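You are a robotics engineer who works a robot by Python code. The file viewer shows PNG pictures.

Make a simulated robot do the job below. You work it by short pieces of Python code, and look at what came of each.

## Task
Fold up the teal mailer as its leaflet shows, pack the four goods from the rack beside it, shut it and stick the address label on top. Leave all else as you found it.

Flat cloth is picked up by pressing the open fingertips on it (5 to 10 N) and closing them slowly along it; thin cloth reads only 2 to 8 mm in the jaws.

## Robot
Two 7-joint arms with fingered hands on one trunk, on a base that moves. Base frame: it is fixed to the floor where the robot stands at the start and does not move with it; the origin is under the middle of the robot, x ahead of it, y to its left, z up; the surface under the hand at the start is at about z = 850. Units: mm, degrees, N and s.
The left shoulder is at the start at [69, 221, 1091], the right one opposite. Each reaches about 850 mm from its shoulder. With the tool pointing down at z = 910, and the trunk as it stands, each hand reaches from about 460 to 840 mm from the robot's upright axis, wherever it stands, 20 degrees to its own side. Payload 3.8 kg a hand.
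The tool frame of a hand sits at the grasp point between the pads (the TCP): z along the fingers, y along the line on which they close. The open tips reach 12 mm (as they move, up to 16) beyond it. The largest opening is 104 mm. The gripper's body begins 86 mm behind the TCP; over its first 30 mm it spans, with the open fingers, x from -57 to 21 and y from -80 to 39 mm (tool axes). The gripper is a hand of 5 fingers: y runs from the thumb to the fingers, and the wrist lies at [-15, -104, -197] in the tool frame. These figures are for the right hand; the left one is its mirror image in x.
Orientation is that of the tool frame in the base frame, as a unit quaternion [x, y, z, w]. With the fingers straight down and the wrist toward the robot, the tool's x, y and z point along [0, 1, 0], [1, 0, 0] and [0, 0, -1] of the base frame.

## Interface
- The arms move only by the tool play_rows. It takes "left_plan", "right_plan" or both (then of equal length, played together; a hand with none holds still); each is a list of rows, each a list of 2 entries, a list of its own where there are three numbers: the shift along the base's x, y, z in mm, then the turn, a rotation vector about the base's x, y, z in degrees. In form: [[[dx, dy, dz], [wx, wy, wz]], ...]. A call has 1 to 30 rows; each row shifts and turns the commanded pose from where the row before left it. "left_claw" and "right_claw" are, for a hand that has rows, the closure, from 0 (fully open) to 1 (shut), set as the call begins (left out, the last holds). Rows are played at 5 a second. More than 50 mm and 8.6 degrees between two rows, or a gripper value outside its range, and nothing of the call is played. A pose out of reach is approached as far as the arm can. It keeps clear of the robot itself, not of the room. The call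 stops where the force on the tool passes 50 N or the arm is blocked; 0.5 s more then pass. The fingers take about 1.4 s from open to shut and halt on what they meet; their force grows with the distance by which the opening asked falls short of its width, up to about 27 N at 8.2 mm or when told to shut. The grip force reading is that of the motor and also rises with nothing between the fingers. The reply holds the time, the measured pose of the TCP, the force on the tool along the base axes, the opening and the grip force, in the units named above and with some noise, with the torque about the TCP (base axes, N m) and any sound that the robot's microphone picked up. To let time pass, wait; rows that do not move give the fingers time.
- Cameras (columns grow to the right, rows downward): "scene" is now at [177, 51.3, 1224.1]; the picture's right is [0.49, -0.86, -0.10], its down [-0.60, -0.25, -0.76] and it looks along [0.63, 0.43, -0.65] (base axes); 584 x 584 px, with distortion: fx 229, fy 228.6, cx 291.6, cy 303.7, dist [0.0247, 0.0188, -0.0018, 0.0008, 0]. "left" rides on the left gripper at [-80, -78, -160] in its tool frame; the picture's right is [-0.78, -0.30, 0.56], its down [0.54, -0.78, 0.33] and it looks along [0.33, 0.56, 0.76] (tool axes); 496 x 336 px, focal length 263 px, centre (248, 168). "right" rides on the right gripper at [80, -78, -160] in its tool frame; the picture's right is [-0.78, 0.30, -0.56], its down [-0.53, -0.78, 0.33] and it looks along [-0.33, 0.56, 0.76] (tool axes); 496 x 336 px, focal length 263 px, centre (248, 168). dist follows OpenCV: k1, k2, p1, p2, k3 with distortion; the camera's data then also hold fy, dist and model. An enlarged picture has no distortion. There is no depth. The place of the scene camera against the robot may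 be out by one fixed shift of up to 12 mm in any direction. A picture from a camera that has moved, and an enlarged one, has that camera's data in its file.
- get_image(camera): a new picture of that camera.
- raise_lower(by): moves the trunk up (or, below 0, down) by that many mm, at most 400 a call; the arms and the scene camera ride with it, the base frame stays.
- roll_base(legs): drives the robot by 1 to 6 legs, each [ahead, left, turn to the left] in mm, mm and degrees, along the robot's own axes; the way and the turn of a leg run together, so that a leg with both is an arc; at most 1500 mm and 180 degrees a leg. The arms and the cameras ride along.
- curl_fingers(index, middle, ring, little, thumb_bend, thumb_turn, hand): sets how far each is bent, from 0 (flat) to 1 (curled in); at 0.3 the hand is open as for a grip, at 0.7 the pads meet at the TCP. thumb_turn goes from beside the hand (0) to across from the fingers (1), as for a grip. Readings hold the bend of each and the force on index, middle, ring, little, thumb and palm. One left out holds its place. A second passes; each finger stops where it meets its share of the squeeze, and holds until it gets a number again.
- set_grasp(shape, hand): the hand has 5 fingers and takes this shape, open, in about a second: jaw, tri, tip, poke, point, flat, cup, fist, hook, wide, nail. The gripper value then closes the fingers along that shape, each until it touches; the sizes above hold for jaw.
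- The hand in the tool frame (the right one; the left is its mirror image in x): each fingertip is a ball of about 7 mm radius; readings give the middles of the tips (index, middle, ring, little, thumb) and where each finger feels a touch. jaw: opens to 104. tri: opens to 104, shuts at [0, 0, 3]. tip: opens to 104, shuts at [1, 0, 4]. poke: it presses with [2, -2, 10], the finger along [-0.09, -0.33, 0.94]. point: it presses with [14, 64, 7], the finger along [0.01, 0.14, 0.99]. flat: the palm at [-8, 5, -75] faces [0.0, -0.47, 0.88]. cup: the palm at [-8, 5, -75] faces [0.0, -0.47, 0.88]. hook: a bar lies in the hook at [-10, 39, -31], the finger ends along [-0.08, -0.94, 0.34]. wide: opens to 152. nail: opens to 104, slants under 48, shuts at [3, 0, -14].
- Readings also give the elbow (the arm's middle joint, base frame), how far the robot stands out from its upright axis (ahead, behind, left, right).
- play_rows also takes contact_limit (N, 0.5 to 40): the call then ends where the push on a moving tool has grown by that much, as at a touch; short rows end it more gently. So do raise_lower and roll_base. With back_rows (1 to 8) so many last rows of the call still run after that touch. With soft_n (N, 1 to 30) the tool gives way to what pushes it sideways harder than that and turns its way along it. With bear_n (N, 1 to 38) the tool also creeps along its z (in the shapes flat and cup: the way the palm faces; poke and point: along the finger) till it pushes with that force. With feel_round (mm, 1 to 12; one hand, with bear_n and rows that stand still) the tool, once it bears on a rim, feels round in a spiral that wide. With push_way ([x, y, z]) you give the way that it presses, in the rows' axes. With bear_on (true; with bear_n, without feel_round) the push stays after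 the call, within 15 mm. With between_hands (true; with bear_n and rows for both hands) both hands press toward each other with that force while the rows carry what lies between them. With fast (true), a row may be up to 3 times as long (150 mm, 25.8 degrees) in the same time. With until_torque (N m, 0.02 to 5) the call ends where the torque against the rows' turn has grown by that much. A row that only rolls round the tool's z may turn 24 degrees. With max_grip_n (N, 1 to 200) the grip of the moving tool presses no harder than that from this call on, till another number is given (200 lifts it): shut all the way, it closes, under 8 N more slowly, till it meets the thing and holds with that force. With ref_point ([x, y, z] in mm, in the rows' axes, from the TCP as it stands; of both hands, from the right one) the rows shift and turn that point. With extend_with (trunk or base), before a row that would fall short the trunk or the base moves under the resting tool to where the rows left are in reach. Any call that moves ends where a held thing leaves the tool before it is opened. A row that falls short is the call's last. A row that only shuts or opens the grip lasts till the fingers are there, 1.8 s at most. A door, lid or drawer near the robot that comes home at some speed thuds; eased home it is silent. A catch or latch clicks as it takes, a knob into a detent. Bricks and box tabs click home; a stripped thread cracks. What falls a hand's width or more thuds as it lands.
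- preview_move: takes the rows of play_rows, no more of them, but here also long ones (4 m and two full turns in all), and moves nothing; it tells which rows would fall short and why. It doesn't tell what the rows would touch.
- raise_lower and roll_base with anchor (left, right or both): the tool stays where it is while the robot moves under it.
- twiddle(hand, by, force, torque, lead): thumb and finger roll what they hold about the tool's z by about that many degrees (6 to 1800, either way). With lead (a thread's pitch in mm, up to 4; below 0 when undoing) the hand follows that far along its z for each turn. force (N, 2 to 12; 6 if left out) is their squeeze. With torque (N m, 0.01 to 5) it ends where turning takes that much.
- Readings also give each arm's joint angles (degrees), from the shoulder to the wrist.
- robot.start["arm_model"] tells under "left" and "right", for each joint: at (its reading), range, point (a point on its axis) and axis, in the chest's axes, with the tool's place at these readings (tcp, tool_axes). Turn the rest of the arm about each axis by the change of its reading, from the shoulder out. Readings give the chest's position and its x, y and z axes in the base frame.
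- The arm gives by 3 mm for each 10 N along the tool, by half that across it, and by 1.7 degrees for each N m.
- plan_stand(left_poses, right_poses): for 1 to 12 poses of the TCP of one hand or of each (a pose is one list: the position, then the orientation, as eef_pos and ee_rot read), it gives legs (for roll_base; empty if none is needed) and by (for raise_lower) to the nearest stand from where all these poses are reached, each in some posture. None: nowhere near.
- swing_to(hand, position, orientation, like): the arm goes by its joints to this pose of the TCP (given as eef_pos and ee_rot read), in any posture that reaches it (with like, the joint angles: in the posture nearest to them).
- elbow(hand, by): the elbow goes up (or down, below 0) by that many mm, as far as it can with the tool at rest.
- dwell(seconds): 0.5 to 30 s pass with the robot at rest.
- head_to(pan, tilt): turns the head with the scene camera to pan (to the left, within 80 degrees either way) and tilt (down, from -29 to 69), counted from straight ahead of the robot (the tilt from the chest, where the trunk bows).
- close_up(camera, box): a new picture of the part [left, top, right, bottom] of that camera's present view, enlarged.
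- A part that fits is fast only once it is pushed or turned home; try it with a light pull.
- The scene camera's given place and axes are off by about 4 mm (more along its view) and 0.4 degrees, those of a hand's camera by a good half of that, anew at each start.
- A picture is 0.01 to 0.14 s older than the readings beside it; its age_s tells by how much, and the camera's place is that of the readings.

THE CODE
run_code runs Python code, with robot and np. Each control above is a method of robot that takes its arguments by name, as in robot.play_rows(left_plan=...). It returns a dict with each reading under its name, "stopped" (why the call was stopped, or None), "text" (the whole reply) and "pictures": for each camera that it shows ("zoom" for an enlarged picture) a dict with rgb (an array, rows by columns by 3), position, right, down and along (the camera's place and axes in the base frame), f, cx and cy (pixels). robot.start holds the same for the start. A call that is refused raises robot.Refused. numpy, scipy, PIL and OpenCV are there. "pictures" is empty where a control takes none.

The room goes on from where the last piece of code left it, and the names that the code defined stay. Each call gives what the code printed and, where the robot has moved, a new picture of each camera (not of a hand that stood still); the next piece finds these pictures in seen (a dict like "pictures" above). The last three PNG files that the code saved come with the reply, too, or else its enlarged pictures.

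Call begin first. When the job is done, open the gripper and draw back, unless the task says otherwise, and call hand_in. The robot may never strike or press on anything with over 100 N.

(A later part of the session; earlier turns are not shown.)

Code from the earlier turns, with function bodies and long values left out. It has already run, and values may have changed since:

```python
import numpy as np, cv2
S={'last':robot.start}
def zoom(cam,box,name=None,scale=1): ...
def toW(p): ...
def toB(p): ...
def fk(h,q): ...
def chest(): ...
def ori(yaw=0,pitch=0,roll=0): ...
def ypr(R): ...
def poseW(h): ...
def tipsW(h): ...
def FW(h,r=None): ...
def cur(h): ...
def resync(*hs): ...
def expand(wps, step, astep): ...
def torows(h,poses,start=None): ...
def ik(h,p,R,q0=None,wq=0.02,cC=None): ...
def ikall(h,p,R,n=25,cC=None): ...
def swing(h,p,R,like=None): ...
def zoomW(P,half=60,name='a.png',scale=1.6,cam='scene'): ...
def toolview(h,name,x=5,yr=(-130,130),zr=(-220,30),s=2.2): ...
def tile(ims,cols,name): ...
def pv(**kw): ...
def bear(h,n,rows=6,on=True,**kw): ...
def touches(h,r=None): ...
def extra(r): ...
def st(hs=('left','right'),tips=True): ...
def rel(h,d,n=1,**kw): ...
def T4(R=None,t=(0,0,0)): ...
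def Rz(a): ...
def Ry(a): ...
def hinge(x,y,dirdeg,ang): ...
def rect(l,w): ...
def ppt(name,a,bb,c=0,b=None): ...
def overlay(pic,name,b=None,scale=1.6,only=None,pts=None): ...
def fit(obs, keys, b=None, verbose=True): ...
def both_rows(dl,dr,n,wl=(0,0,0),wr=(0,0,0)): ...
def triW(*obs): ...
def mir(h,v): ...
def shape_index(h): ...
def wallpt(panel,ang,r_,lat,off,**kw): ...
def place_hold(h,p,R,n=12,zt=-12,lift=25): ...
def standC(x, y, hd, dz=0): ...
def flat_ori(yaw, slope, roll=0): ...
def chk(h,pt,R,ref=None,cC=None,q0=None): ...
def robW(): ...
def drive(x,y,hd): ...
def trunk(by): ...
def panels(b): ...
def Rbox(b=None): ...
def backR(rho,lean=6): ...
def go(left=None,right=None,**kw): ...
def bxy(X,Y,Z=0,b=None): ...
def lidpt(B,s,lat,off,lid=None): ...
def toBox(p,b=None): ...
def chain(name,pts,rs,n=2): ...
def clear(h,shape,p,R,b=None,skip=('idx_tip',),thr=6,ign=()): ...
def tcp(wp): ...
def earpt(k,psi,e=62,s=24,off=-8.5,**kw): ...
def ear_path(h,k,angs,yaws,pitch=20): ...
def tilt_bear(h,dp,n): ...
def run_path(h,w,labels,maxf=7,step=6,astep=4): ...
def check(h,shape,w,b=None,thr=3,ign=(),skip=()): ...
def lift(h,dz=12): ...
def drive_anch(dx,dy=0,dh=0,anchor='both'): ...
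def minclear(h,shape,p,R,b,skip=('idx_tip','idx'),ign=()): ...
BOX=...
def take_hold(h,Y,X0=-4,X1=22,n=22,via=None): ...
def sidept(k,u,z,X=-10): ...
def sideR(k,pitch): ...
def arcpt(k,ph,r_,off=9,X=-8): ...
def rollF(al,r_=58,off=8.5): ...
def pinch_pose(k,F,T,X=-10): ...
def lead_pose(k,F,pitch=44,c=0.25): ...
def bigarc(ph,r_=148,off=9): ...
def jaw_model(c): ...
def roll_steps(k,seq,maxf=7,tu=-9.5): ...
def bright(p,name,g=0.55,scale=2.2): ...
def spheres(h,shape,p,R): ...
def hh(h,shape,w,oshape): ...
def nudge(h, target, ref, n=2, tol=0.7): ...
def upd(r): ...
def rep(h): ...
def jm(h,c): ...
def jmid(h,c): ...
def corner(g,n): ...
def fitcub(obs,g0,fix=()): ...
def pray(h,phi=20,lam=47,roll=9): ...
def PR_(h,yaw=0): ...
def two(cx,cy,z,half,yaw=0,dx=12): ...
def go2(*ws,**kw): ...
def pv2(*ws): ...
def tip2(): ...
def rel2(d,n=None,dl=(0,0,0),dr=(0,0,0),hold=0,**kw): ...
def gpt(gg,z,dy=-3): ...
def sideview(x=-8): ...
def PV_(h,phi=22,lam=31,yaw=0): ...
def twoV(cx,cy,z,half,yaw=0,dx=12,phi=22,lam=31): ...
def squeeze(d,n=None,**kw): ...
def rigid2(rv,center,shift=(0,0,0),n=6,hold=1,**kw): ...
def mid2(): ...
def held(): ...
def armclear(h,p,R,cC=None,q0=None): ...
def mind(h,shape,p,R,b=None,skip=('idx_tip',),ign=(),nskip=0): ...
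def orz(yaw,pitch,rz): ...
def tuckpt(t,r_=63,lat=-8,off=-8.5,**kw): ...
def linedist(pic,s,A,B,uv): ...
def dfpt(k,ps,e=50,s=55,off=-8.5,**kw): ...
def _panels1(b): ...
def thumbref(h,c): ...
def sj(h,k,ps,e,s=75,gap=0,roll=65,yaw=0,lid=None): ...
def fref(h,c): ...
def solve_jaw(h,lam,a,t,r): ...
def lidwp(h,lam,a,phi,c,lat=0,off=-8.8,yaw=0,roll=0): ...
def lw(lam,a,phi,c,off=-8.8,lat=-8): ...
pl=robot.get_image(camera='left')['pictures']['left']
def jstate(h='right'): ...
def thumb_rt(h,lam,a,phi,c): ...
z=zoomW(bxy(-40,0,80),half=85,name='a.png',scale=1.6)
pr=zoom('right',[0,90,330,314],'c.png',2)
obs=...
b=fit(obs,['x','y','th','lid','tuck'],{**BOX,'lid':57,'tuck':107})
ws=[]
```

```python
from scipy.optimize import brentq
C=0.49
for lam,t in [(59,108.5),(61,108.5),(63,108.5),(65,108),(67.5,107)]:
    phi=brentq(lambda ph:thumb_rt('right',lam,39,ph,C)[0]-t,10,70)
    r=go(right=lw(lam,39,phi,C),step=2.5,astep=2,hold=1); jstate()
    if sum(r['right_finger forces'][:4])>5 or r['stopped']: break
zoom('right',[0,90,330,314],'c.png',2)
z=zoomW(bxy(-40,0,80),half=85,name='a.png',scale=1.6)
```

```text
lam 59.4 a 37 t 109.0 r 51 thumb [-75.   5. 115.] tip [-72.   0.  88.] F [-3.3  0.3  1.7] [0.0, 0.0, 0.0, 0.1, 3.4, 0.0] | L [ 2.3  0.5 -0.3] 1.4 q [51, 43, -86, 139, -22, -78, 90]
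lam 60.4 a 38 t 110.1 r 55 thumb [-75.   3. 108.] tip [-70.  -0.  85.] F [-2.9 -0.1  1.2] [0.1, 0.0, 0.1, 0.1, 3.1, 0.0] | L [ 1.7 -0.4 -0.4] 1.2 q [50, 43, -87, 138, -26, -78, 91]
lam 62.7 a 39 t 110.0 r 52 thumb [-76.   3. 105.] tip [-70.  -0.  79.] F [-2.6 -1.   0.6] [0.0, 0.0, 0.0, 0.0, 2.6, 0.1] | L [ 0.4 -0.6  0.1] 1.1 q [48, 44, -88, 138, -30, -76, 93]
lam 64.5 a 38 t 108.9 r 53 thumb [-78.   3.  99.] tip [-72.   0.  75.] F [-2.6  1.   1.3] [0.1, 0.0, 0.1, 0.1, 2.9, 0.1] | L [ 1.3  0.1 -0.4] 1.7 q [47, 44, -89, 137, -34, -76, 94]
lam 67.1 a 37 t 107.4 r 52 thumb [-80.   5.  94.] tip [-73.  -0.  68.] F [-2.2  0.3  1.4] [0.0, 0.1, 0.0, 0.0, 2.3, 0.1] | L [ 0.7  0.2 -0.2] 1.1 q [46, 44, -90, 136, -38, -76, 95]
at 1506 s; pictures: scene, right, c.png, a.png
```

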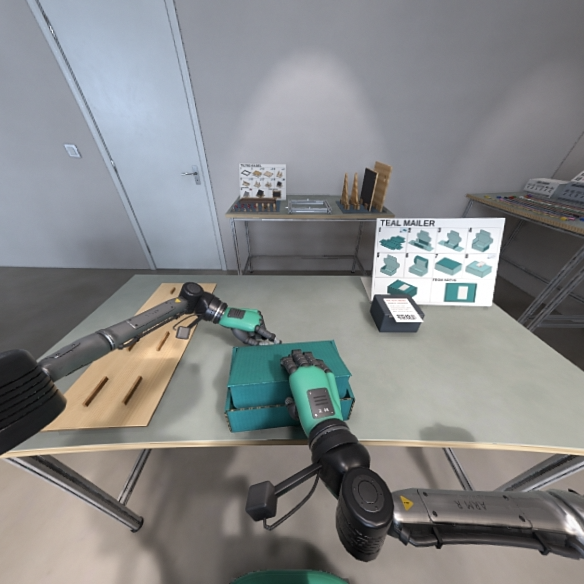

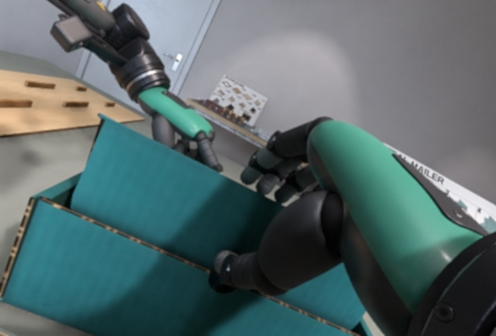

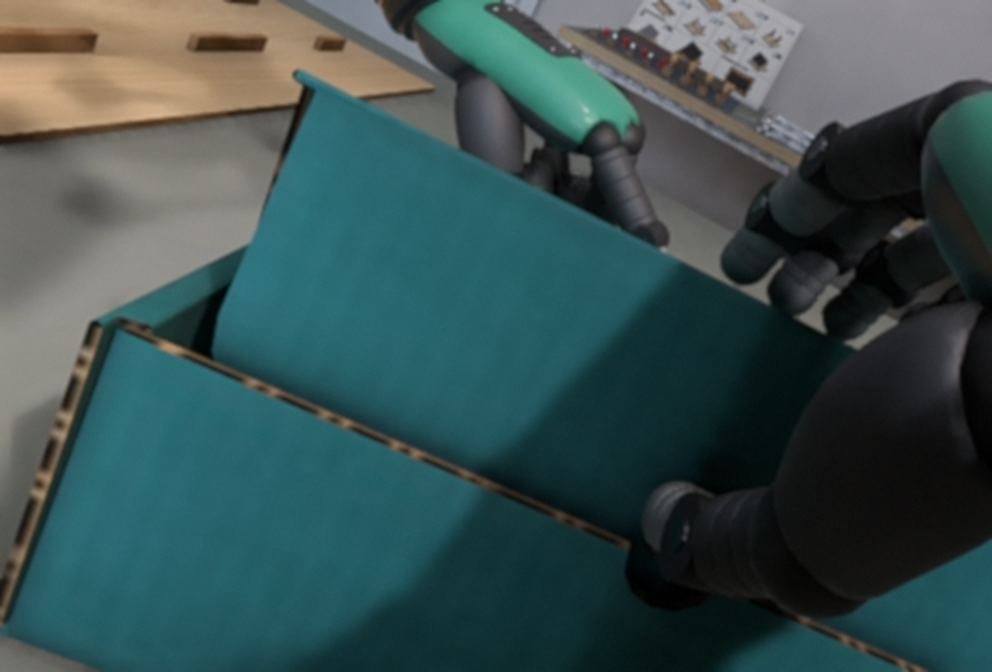

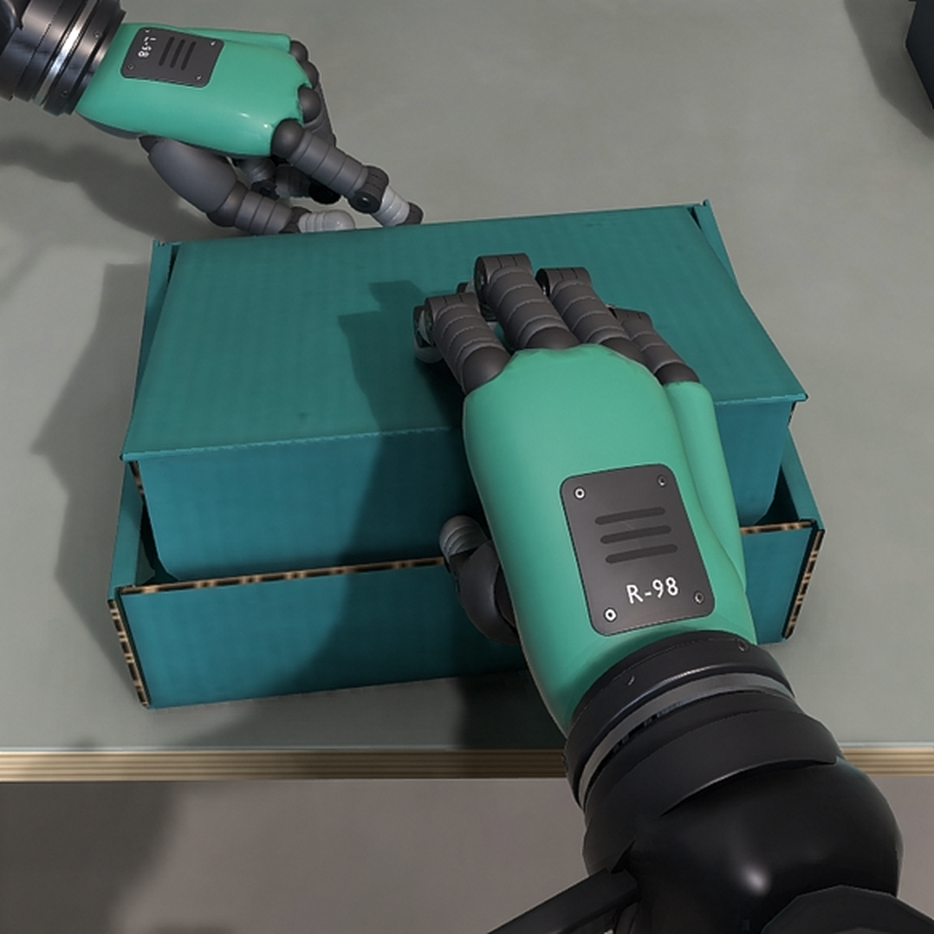

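```python
for lam,a,phi,c in [(68,38,37,0.40),(70,36,33,0.28)]:
    r=go(right=lw(lam,a,phi,c),right_claw=c,step=3,astep=2.5,hold=1); jstate()
for lam,a in [(74,34),(78,32),(82,30),(85,30),(88,30)]:
    r=go(right=lw(lam,a,32,0.28),step=3,astep=2.5,hold=1); jstate()
    if sum(r['right_finger forces'][:4])>10 or r['stopped']: break
z=zoomW(bxy(-20,0,80),half=85,name='a.png',scale=1.6)
```

```text
lam 68.2 a 37 t 93.6 r 55 thumb [-93.   5.  92.] tip [-91.   0.  68.] F [-0.4  0.1 -0.6] [0.1, 0.0, 0.0, 0.0, 0.1, 0.1] | L [ 0.5  0.7 -0.2] 1.0 q [48, 44, -89, 138, -29, -78, 93]
lam 69.0 a 38 t 81.8 r 67 thumb [-108.    5.   86.] tip [-105.    0.   72.] F [0.7 0.7 1.4] [0.2, 1.2, 0.9, 0.1, 0.0, 0.0] | L [2.  0.  0.4] 0.7 q [48, 44, -88, 140, -24, -79, 91]
lam 73.8 a 34 t 72.5 r 62 thumb [-114.    4.   80.] tip [-115.   -0.   63.] F [0.7 0.3 1.5] [0.1, 1.2, 0.5, 0.0, 0.1, 0.1] | L [ 0.9 -0.1  0.4] 0.4 q [47, 44, -89, 140, -25, -79, 92]
lam 76.9 a 34 t 67.7 r 61 thumb [-117.    3.   73.] tip [-119.    0.   56.] F [0.2 0.4 2.8] [0.1, 1.7, 0.2, 0.0, 0.0, 0.0] | L [-0.3 -0.8 -0.4] 0.7 q [46, 44, -90, 140, -27, -78, 92]
lam 81.5 a 31 t 59.1 r 62 thumb [-123.    3.   63.] tip [-126.   -0.   46.] F [1.3 0.2 2.1] [0.0, 1.6, 0.4, 0.1, 0.0, 0.0] | L [ 1.5 -0.2  0.4] 0.8 q [45, 45, -90, 139, -29, -78, 93]
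lam 85.3 a 30 t 53.4 r 61 thumb [-125.    3.   55.] tip [-129.    0.   37.] F [ 0.7 -1.1  1.9] [0.1, 1.9, 0.1, 0.0, 0.1, 0.1] | L [ 1.4 -0.1  0.2] 0.8 q [44, 45, -91, 138, -30, -77, 94]
lam 88.3 a 30 t 48.3 r 59 thumb [-125.    4.   50.] tip [-131.   -0.   31.] F [-0.4 -0.1  2.3] [0.0, 1.7, 0.0, 0.1, 0.0, 0.1] | L [-0.4  1.2 -0.3] 0.5 q [45, 45, -92, 138, -31, -77, 95]
at 1515 s; pictures: scene, right, left, a.png
```

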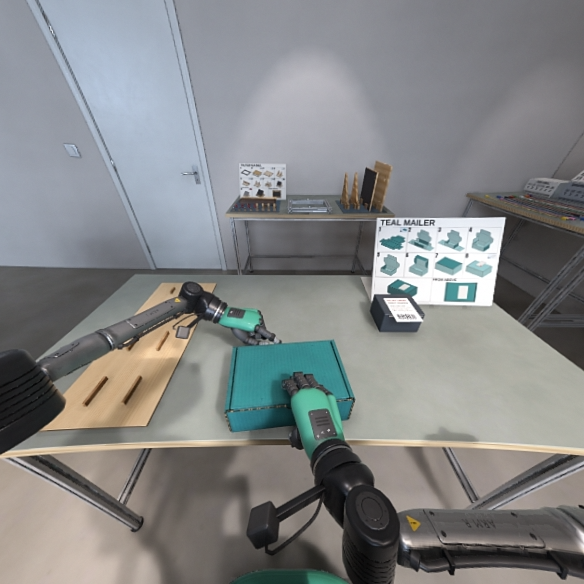

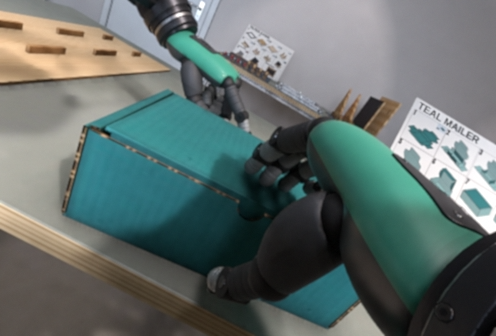

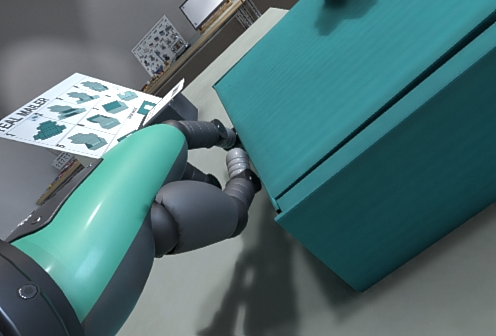

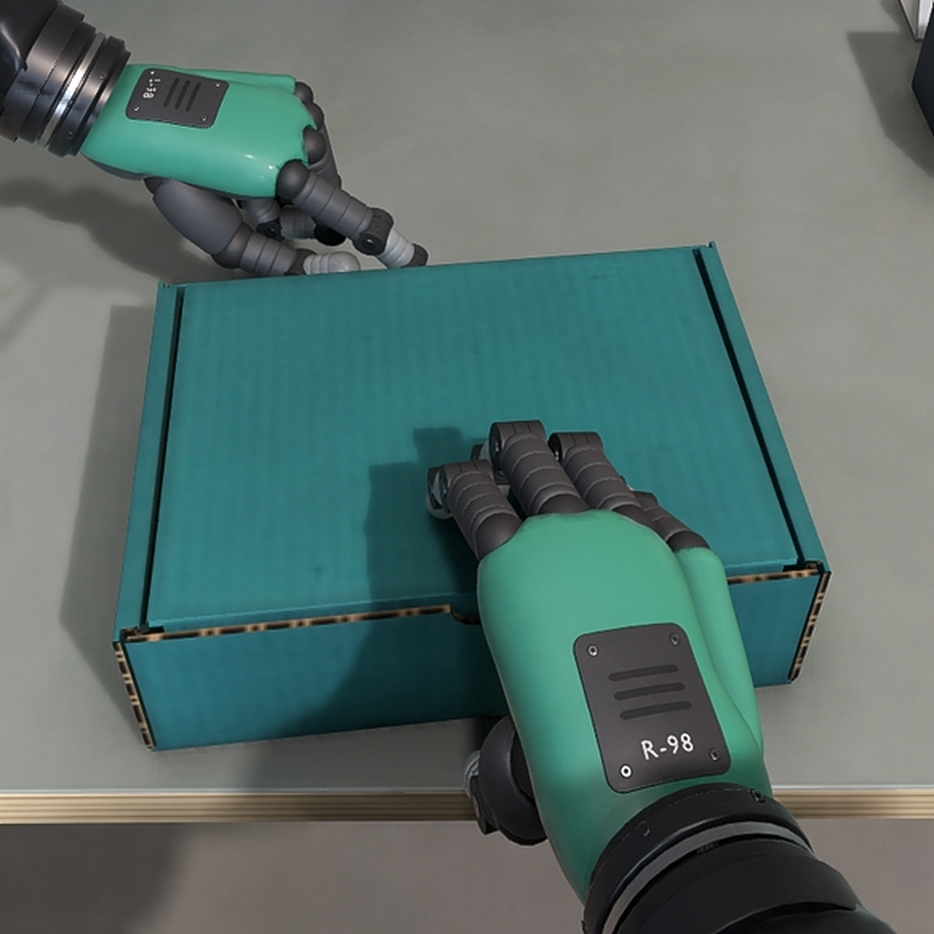

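```python
for lam in [89,90,90.8,91.6,92.4,93.2]:
    r=go(right=lw(lam,30,32,0.28),step=2,astep=2.5,hold=1); jstate()
    if sum(r['right_finger forces'][:4])>6 or r['stopped']: break
zoomW(bxy(-60,60,80),half=45,name='c.png',scale=1.3)
p,R=poseW('right')
go(right=(p+[0,0,8],R),step=2); jstate()
go(right=(p+[-5,-10,45],R),step=10); 
zoomW(bxy(-60,60,80),half=45,name='d.png',scale=1.3)
z=zoomW(bxy(-20,0,80),half=85,name='a.png',scale=1.6)
```

```text
lam 88.3 a 30 t 48.6 r 61 thumb [-126.    4.   48.] tip [-131.    0.   30.] F [-0.7  0.3  1. ] [0.0, 2.2, 0.0, 0.0, 0.0, 0.0] | L [ 0.8  0.6 -0.4] 0.9 q [44, 45, -93, 138, -31, -77, 95]
lam 89.9 a 32 t 47.6 r 59 thumb [-125.    4.   45.] tip [-131.   -0.   26.] F [-0.3  0.8  0.4] [0.1, 1.1, 0.0, 0.1, 0.1, 0.0] | L [ 0.4 -0.5 -0.4] 0.8 q [44, 45, -93, 137, -31, -77, 96]
lam 90.1 a 30 t 46.5 r 60 thumb [-126.    3.   44.] tip [-131.   -0.   26.] F [ 0.4 -0.7  1.1] [0.0, 1.5, 0.0, 0.1, 0.1, 0.0] | L [ 0.4 -0.2 -0.1] 0.9 q [44, 45, -93, 137, -32, -77, 96]
lam 90.7 a 31 t 46.2 r 60 thumb [-126.    5.   42.] tip [-131.   -0.   24.] F [-1.9 -0.   2. ] [0.1, 1.8, 0.1, 0.1, 0.0, 0.0] | L [ 1.8 -0.3 -0.7] 1.0 q [44, 45, -93, 137, -32, -77, 96]
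lam 91.3 a 30 t 45.0 r 60 thumb [-126.    4.   41.] tip [-132.   -0.   23.] F [-0.8  0.3  4.4] [0.0, 3.1, 0.0, 0.0, 0.1, 0.1] | L [ 1.1 -0.3  0.1] 1.0 q [44, 44, -93, 136, -32, -77, 96]
lam 91.3 a 30 t 45.7 r 60 thumb [-126.    4.   40.] tip [-131.    0.   22.] F [-1.4 -0.3  4.6] [0.0, 4.8, 0.0, 0.1, 0.0, 0.1] | L [1.2 0.3 0. ] 1.5 q [44, 45, -93, 136, -33, -77, 96]
lam 87.9 a 30 t 51.1 r 60 thumb [-125.    4.   48.] tip [-129.   -0.   30.] F [-0.1  0.  -0.3] [0.0, 0.0, 0.0, 0.1, 0.0, 0.1] | L [ 1.2 -1.1  0.3] 1.0 q [44, 44, -92, 137, -32, -77, 95]
at 1522 s; pictures: scene, right, c.png, d.png, a.png
```

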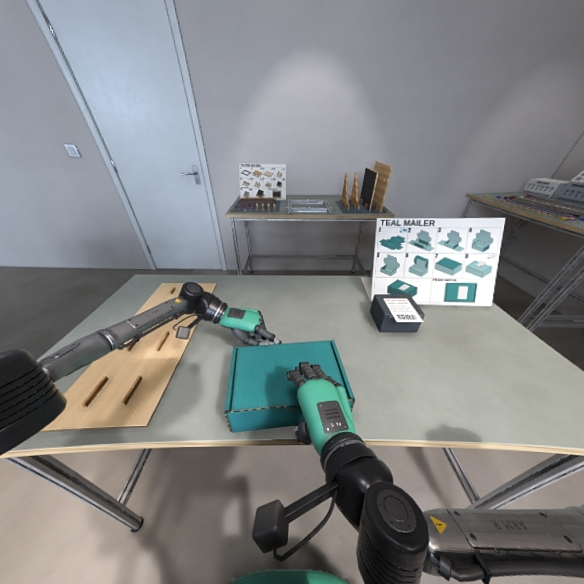

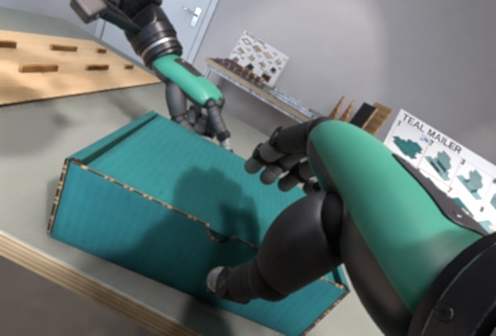

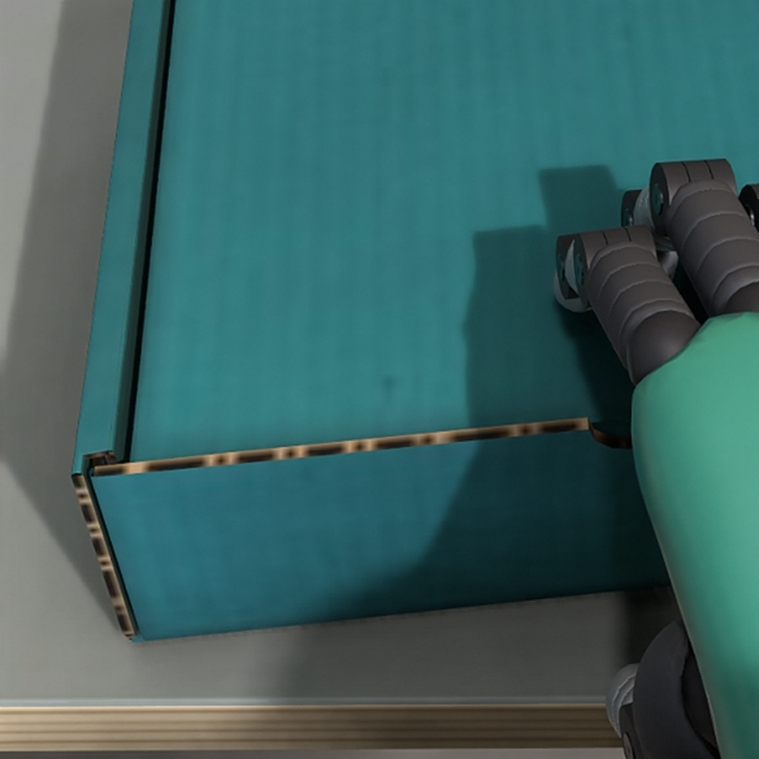

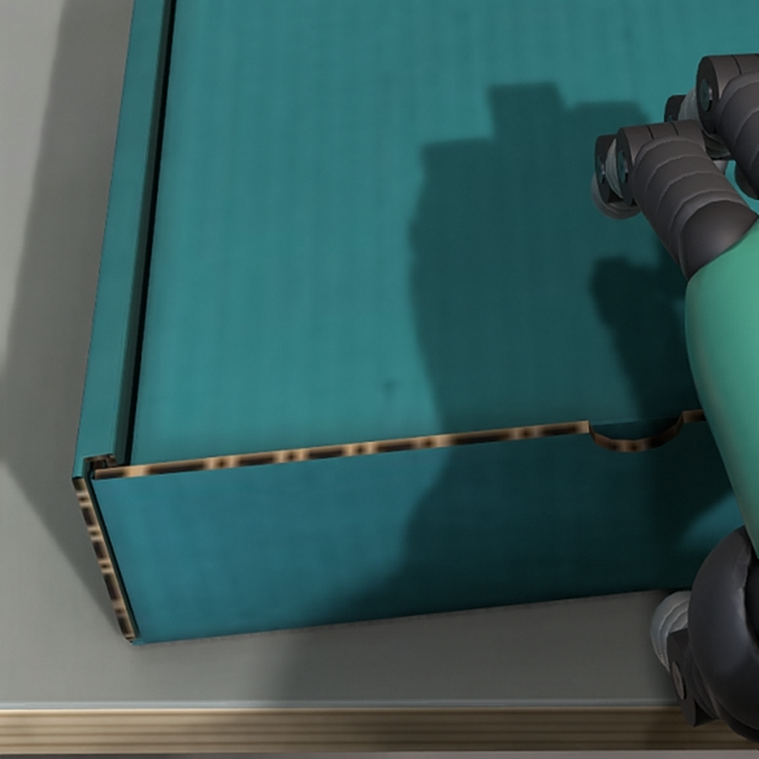

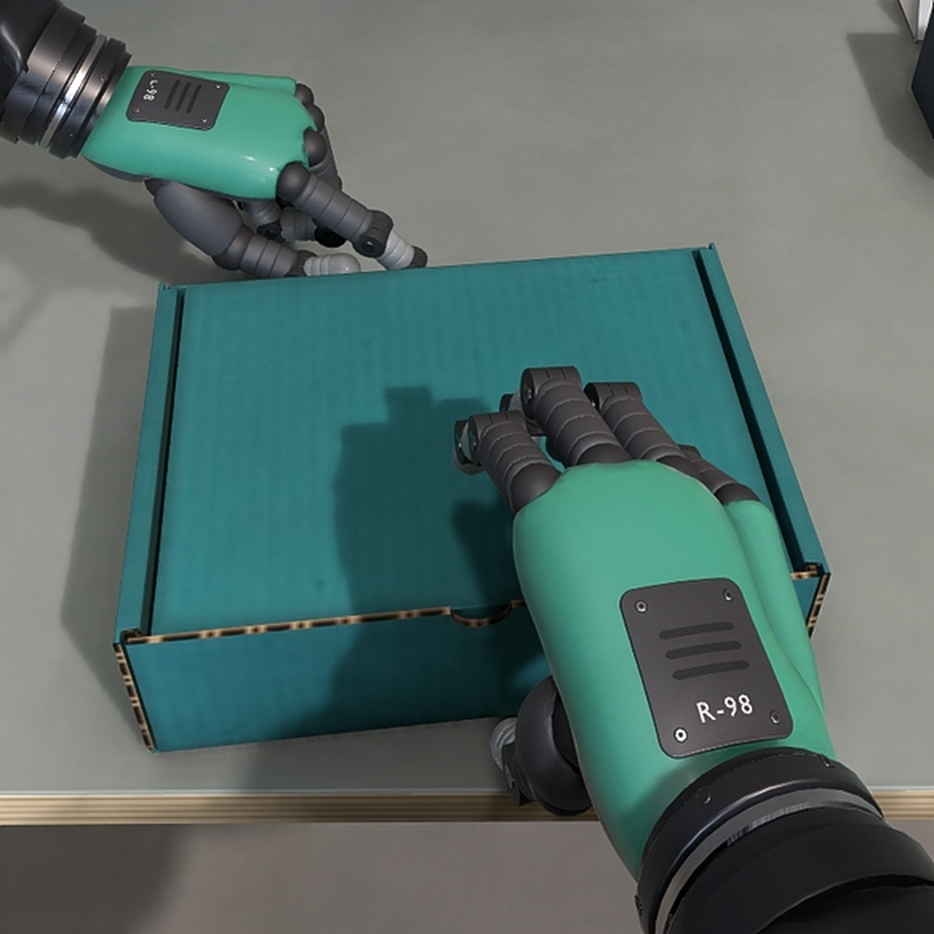

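```python
BOX.update(lid=91,tuck=89)
p,R=poseW('left'); go(left=(p+Rbox().apply([15,0,0]),R),step=5)
p,R=poseW('left'); go(left=[(p+[5,30,90],R),(p+[-120,200,170],R)],step=25)
p,R=poseW('right'); go(right=[(p+[0,-40,40],R),(np.array([-110,-330,150.]),ori(20,45))],step=25)
st(tips=False)
upd(robot.head_to(pan=-25,tilt=33))
zl=zoomW([330,-420,60],half=45,name='c.png',scale=1.7)
zd=zoomW([165,-330,60],half=35,name='d.png',scale=1.7)
```

```text
> right hand out of reach, approached as far as the arm can: row 1 (row 1: joint 4 at its end (1 is at the shoulder); short by 18.0 mm and 0.0 degrees)
  !! off target right 337.6 16.1
t 1527.1 
  left p [-76.9 292.  210.4] ypr [-95.6  22.    0.2] F [0.1 0.5 0.8] w 0.0 ff [0.0, 0.0, 0.1, 0.0, 0.1, 0.0] q [70, 70, -62, 83, -40, 87, 96]
  right p [-169.2    0.2  112.4] ypr [ 6.7 33.1 12.1] F [-0.1  0.  -0.4] w 73.4 ff [0.0, 0.1, 0.0, 0.0, 0.1, 0.1] q [46, 47, -90, 144, -27, -80, 92]
at 1528 s; pictures: scene, left, c.png, d.png
```

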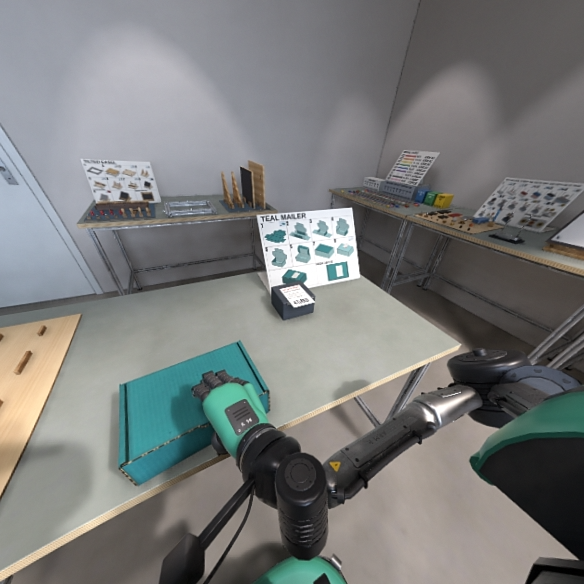

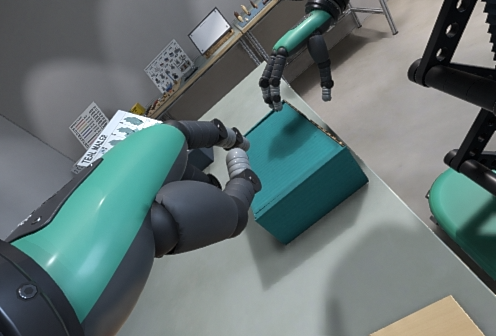

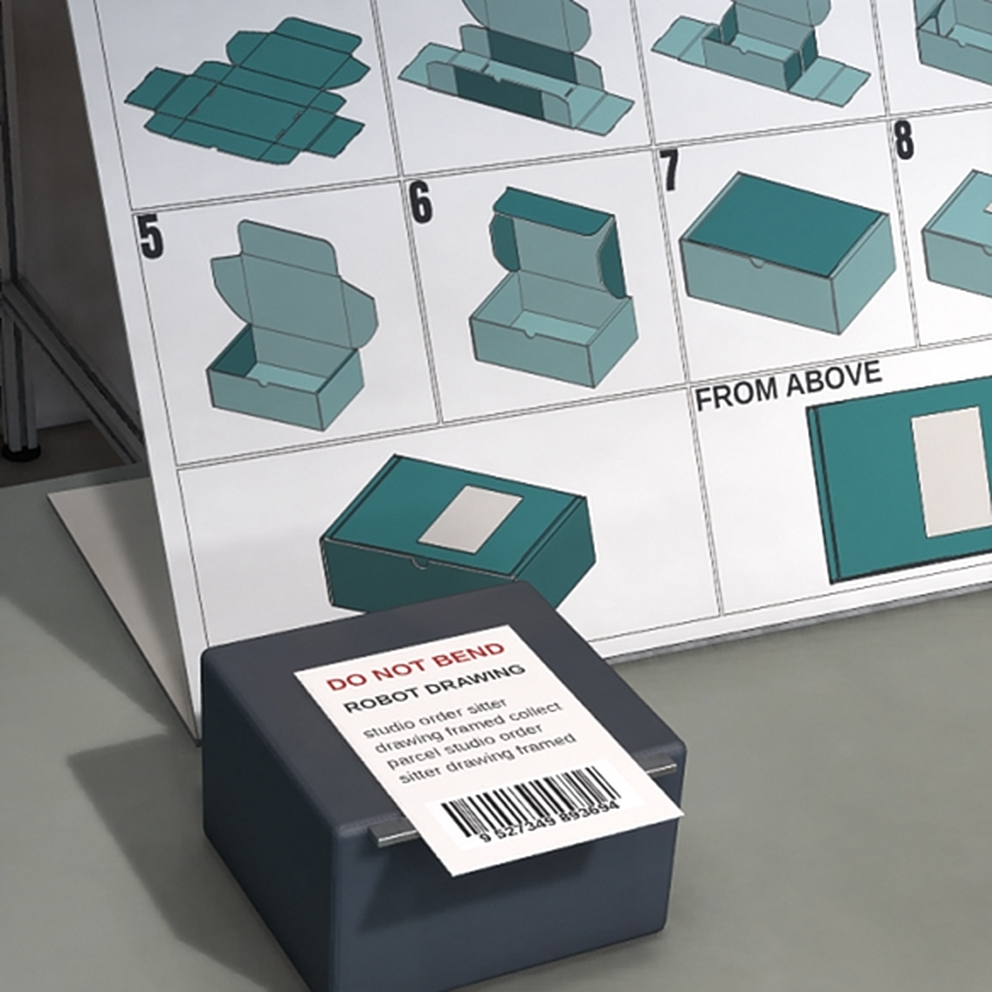

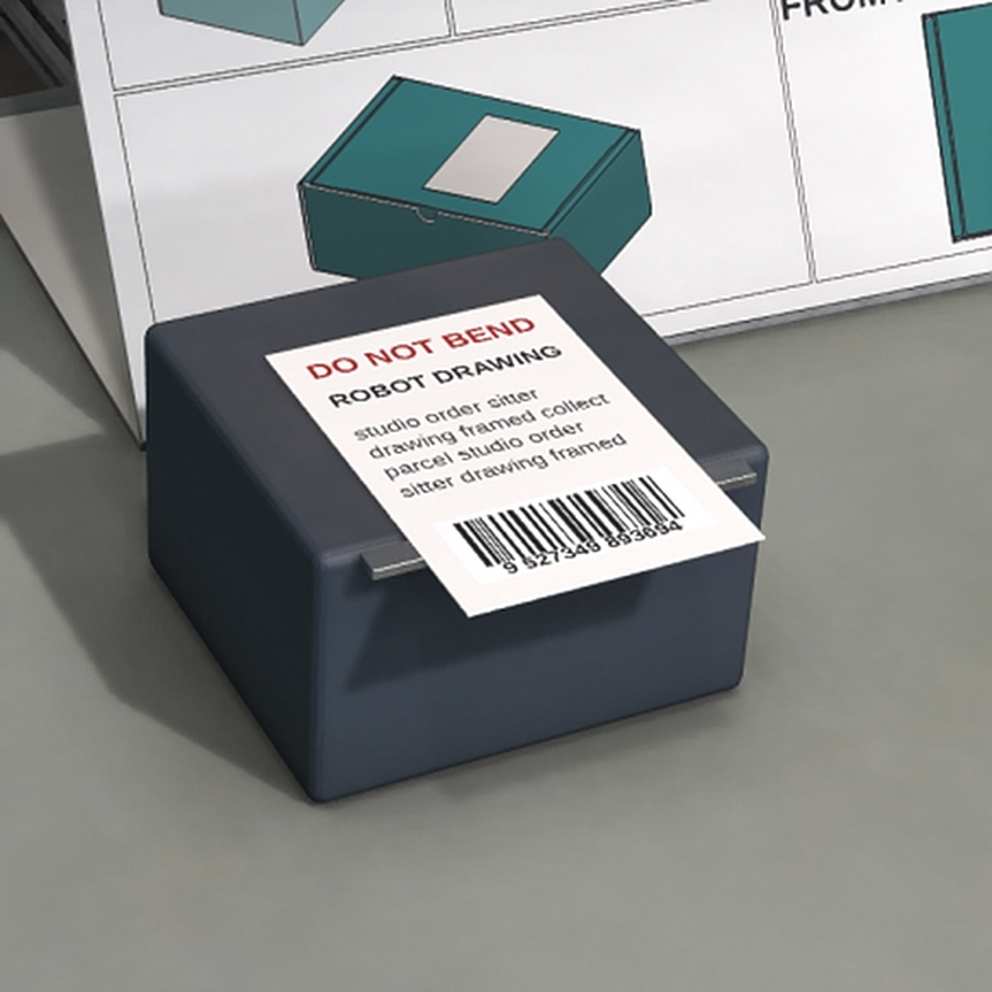

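```python
drive(-640,7,0)
p,R=poseW('right'); w=[(p+[10,-40,50],R),(np.array([-150,-330,170.]),ori(10,45))]
if pv(right=w): go(right=w,step=25)
drive(-560,-120,0)
upd(robot.head_to(pan=-20,tilt=25))
st(tips=False)
pic=robot.get_image(camera='scene')['pictures']['scene']
zl=zoomW([345,-525,50],half=24,name='c.png',scale=1.7)
zd=zoomW([165,-330,60],half=35,name='d.png',scale=1.7)
```

```text
robot [-644.9    9.3   -0.2]
PV 9 rows: right hand would fall short: row 1, 2, 3, 4, 5 (row 1: joint 4 at its end (1 is at the shoulder); short by 32.0 mm and 0.0 degrees; another posture of the arm reaches the last pose; with extend_with the robot looks for a place from which the rows are in reach)
robot [-560.6 -121.4   -0. ]
t 1532.9 
  left p [-110.9  163.2  209.5] ypr [-95.6  22.5   0.4] F [-0.2 -0.5  0.2] w 0.0 ff [0.0, 0.0, 0.1, 0.1, 0.0, 0.1] q [70, 70, -62, 83, -40, 87, 96]
  right p [-202.8 -127.4  114. ] ypr [ 6.4 33.  12.5] F [ 0.9 -0.5 -0.2] w 73.4 ff [0.0, 0.0, 0.0, 0.1, 0.1, 0.1] q [46, 47, -90, 144, -27, -80, 92]
at 1533 s; pictures: scene, right, left, c.png, d.png
```

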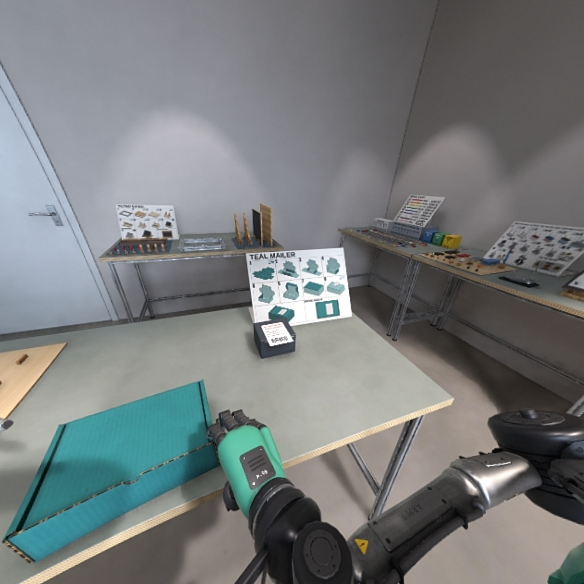

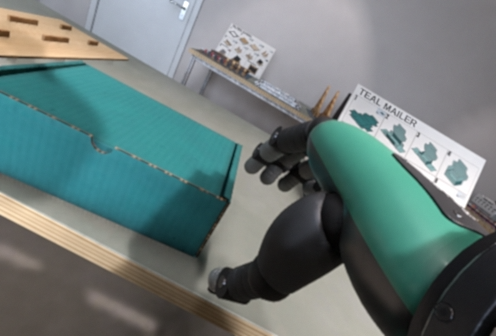

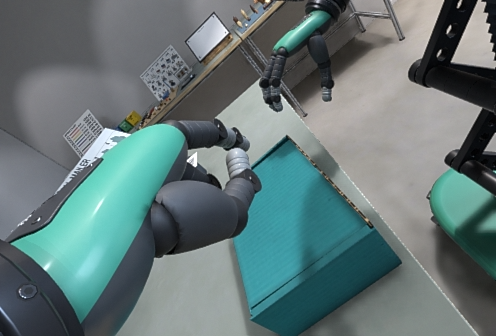

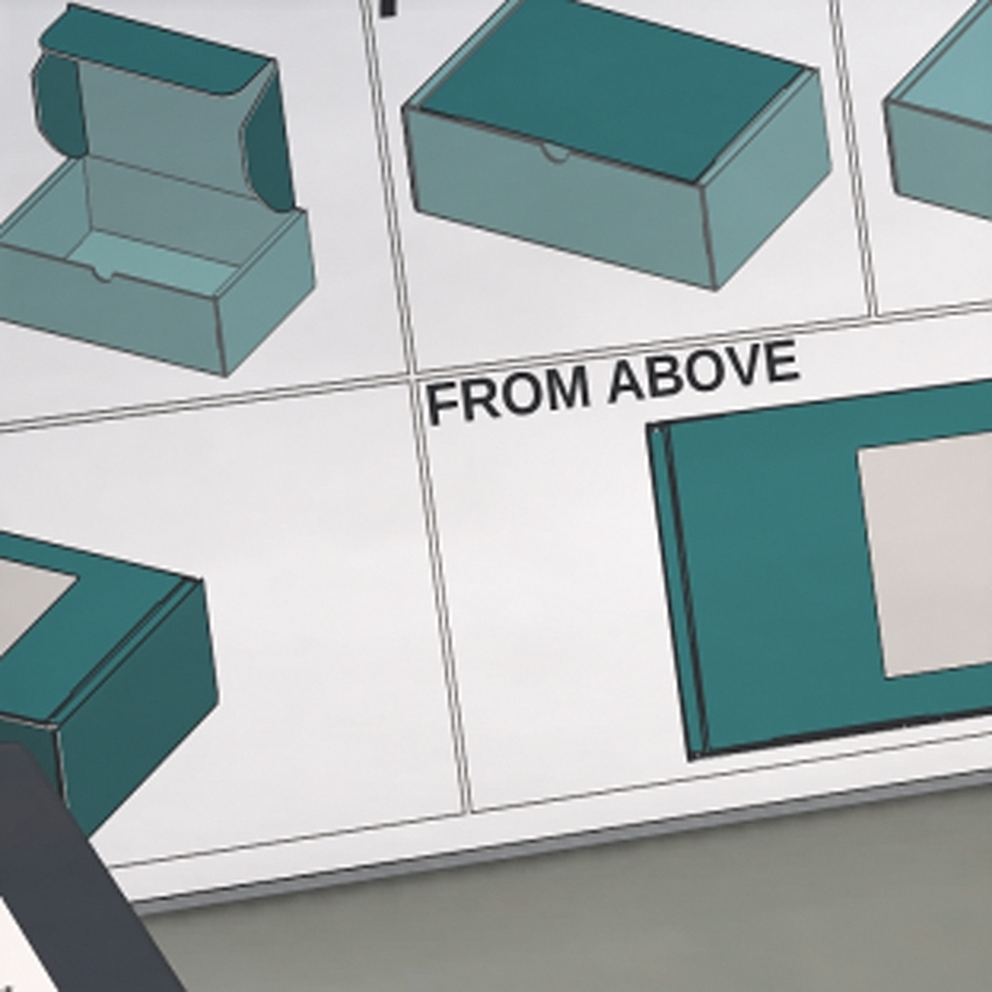

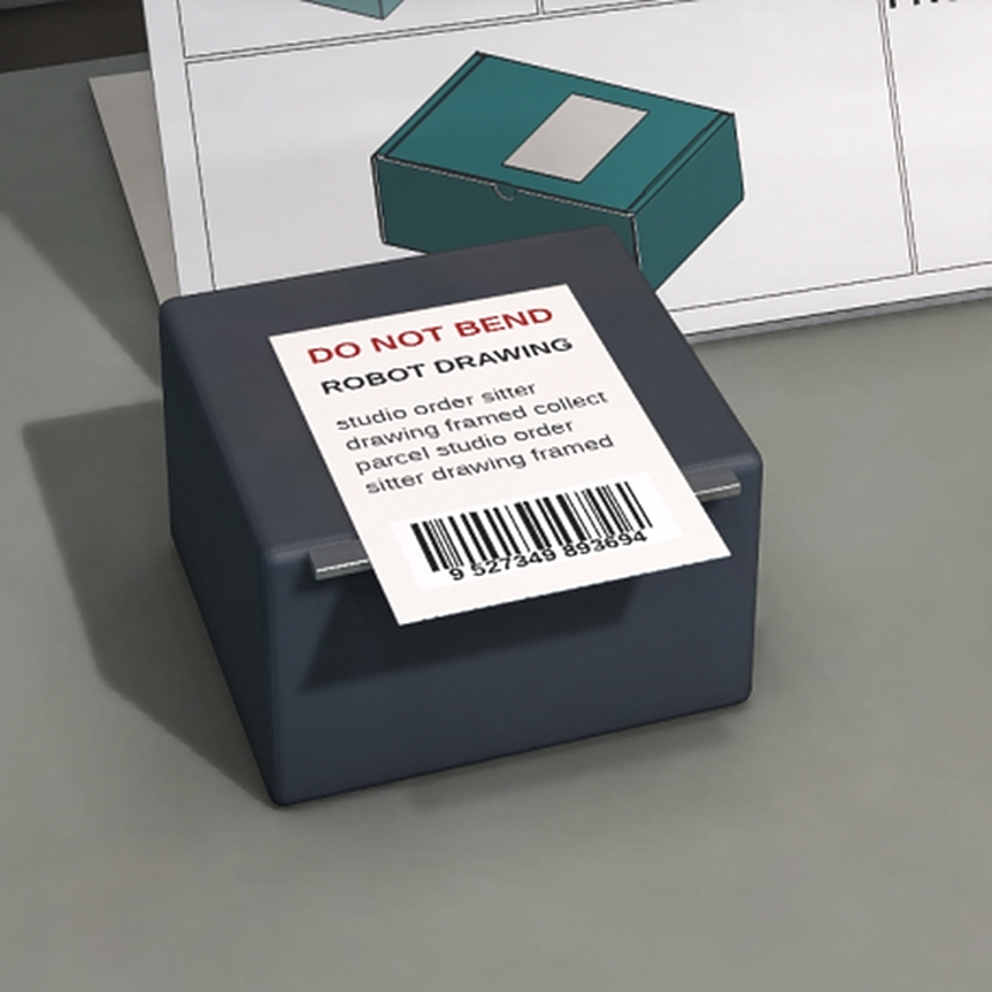

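```python
p,R=poseW('right')
w=[(p+[45,-10,35],R),(p+[130,-60,65],R),(np.array([0,-330,150.]),ori(0,52))]
check('right','j0',w,thr=10)
if pv(right=w): go(right=w,step=25)
upd(robot.set_grasp(shape='tri',hand='right'))
st('right'); print(toW(S['last']['right_elbow']))
pic=robot.get_image(camera='scene')['pictures']['scene']
zl=zoom('scene',[306,290,352,336],'c.png',1.7)
```

```text
CHK 28 {}
PV 9 rows: every row is in reach
t 1537.3 
  right p [   0.2 -330.5  150. ] ypr [ 0.2 51.9  0. ] F [-0.1 -0.1  0.8] w 100.8 ff [0.0, 0.2, 0.1, 0.0, 0.1, 0.1] q [50, 66, -76, 121, -36, -57, 105]
     idx [  38.  -321.5  193.4] mid [  39.1 -339.1  193.2] ring [ -45.2 -356.   178.3] lit [ -50.2 -368.3  178.4] thumb [ -34.2 -330.5  102.5] touch {}
[-414.2 -593.5  279.4]
at 1537 s; pictures: scene, right, c.png
```

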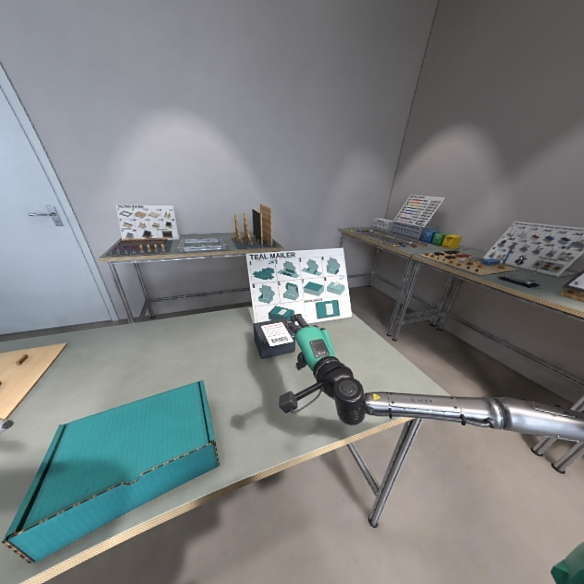

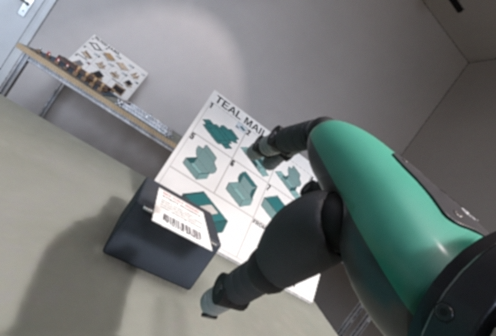

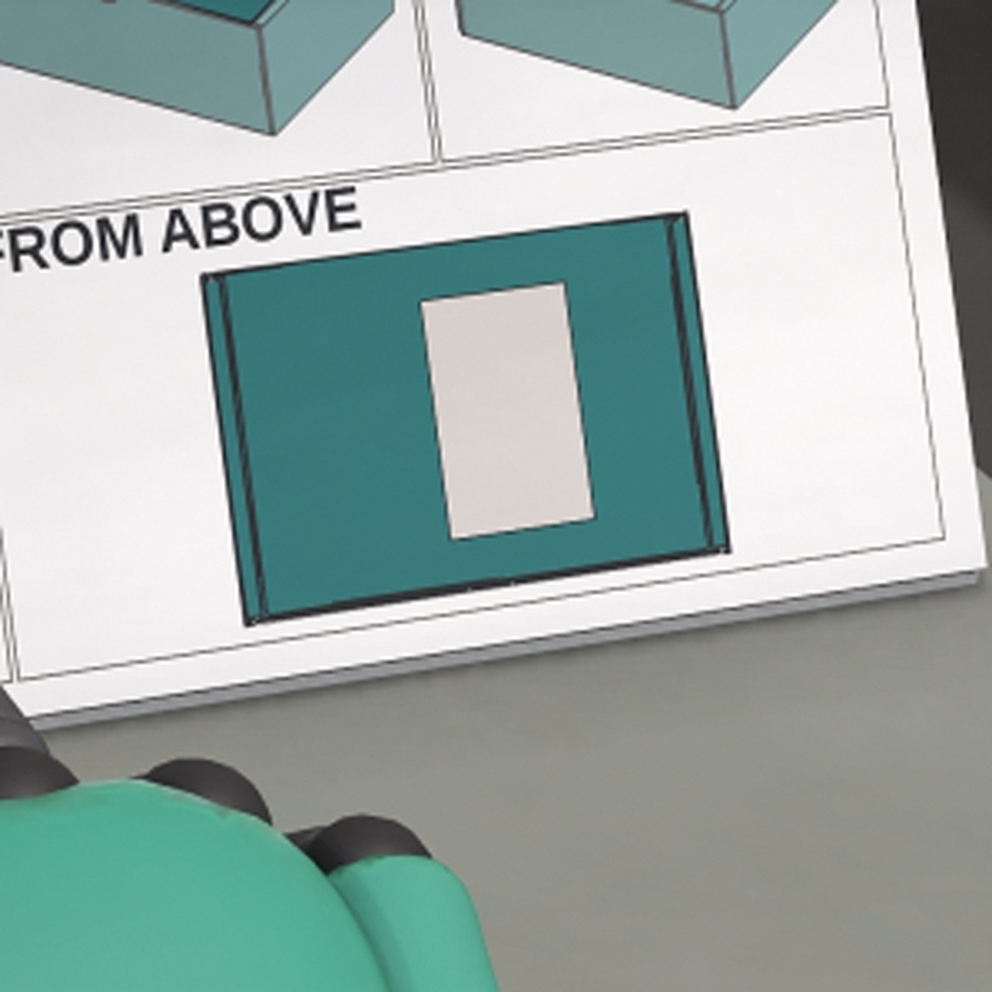

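```python
Hm=cv2.getPerspectiveTransform(np.float32([[202,275],[688,212],[730,551],[246,626]]),np.float32([[83.5,128.5],[83.5,-128.5],[-83.5,-128.5],[-83.5,128.5]]))
q=cv2.perspectiveTransform(np.float32([[[420,300],[565,282],[594,519],[451,540]]]),Hm)[0]; print(q.round(1),q.mean(0))
zr=zoom('right',[95,165,245,267],'c.png',2)
zs=zoomW([165,-330,60],half=30,name='d.png',scale=1.7)
```

```text
[[ 58.2  18.9]
 [ 57.6 -58.2]
 [-58.1 -57.9]
 [-57.8  18.3]] [ -0.  -19.7]
at 1537 s; pictures: c.png, d.png
```

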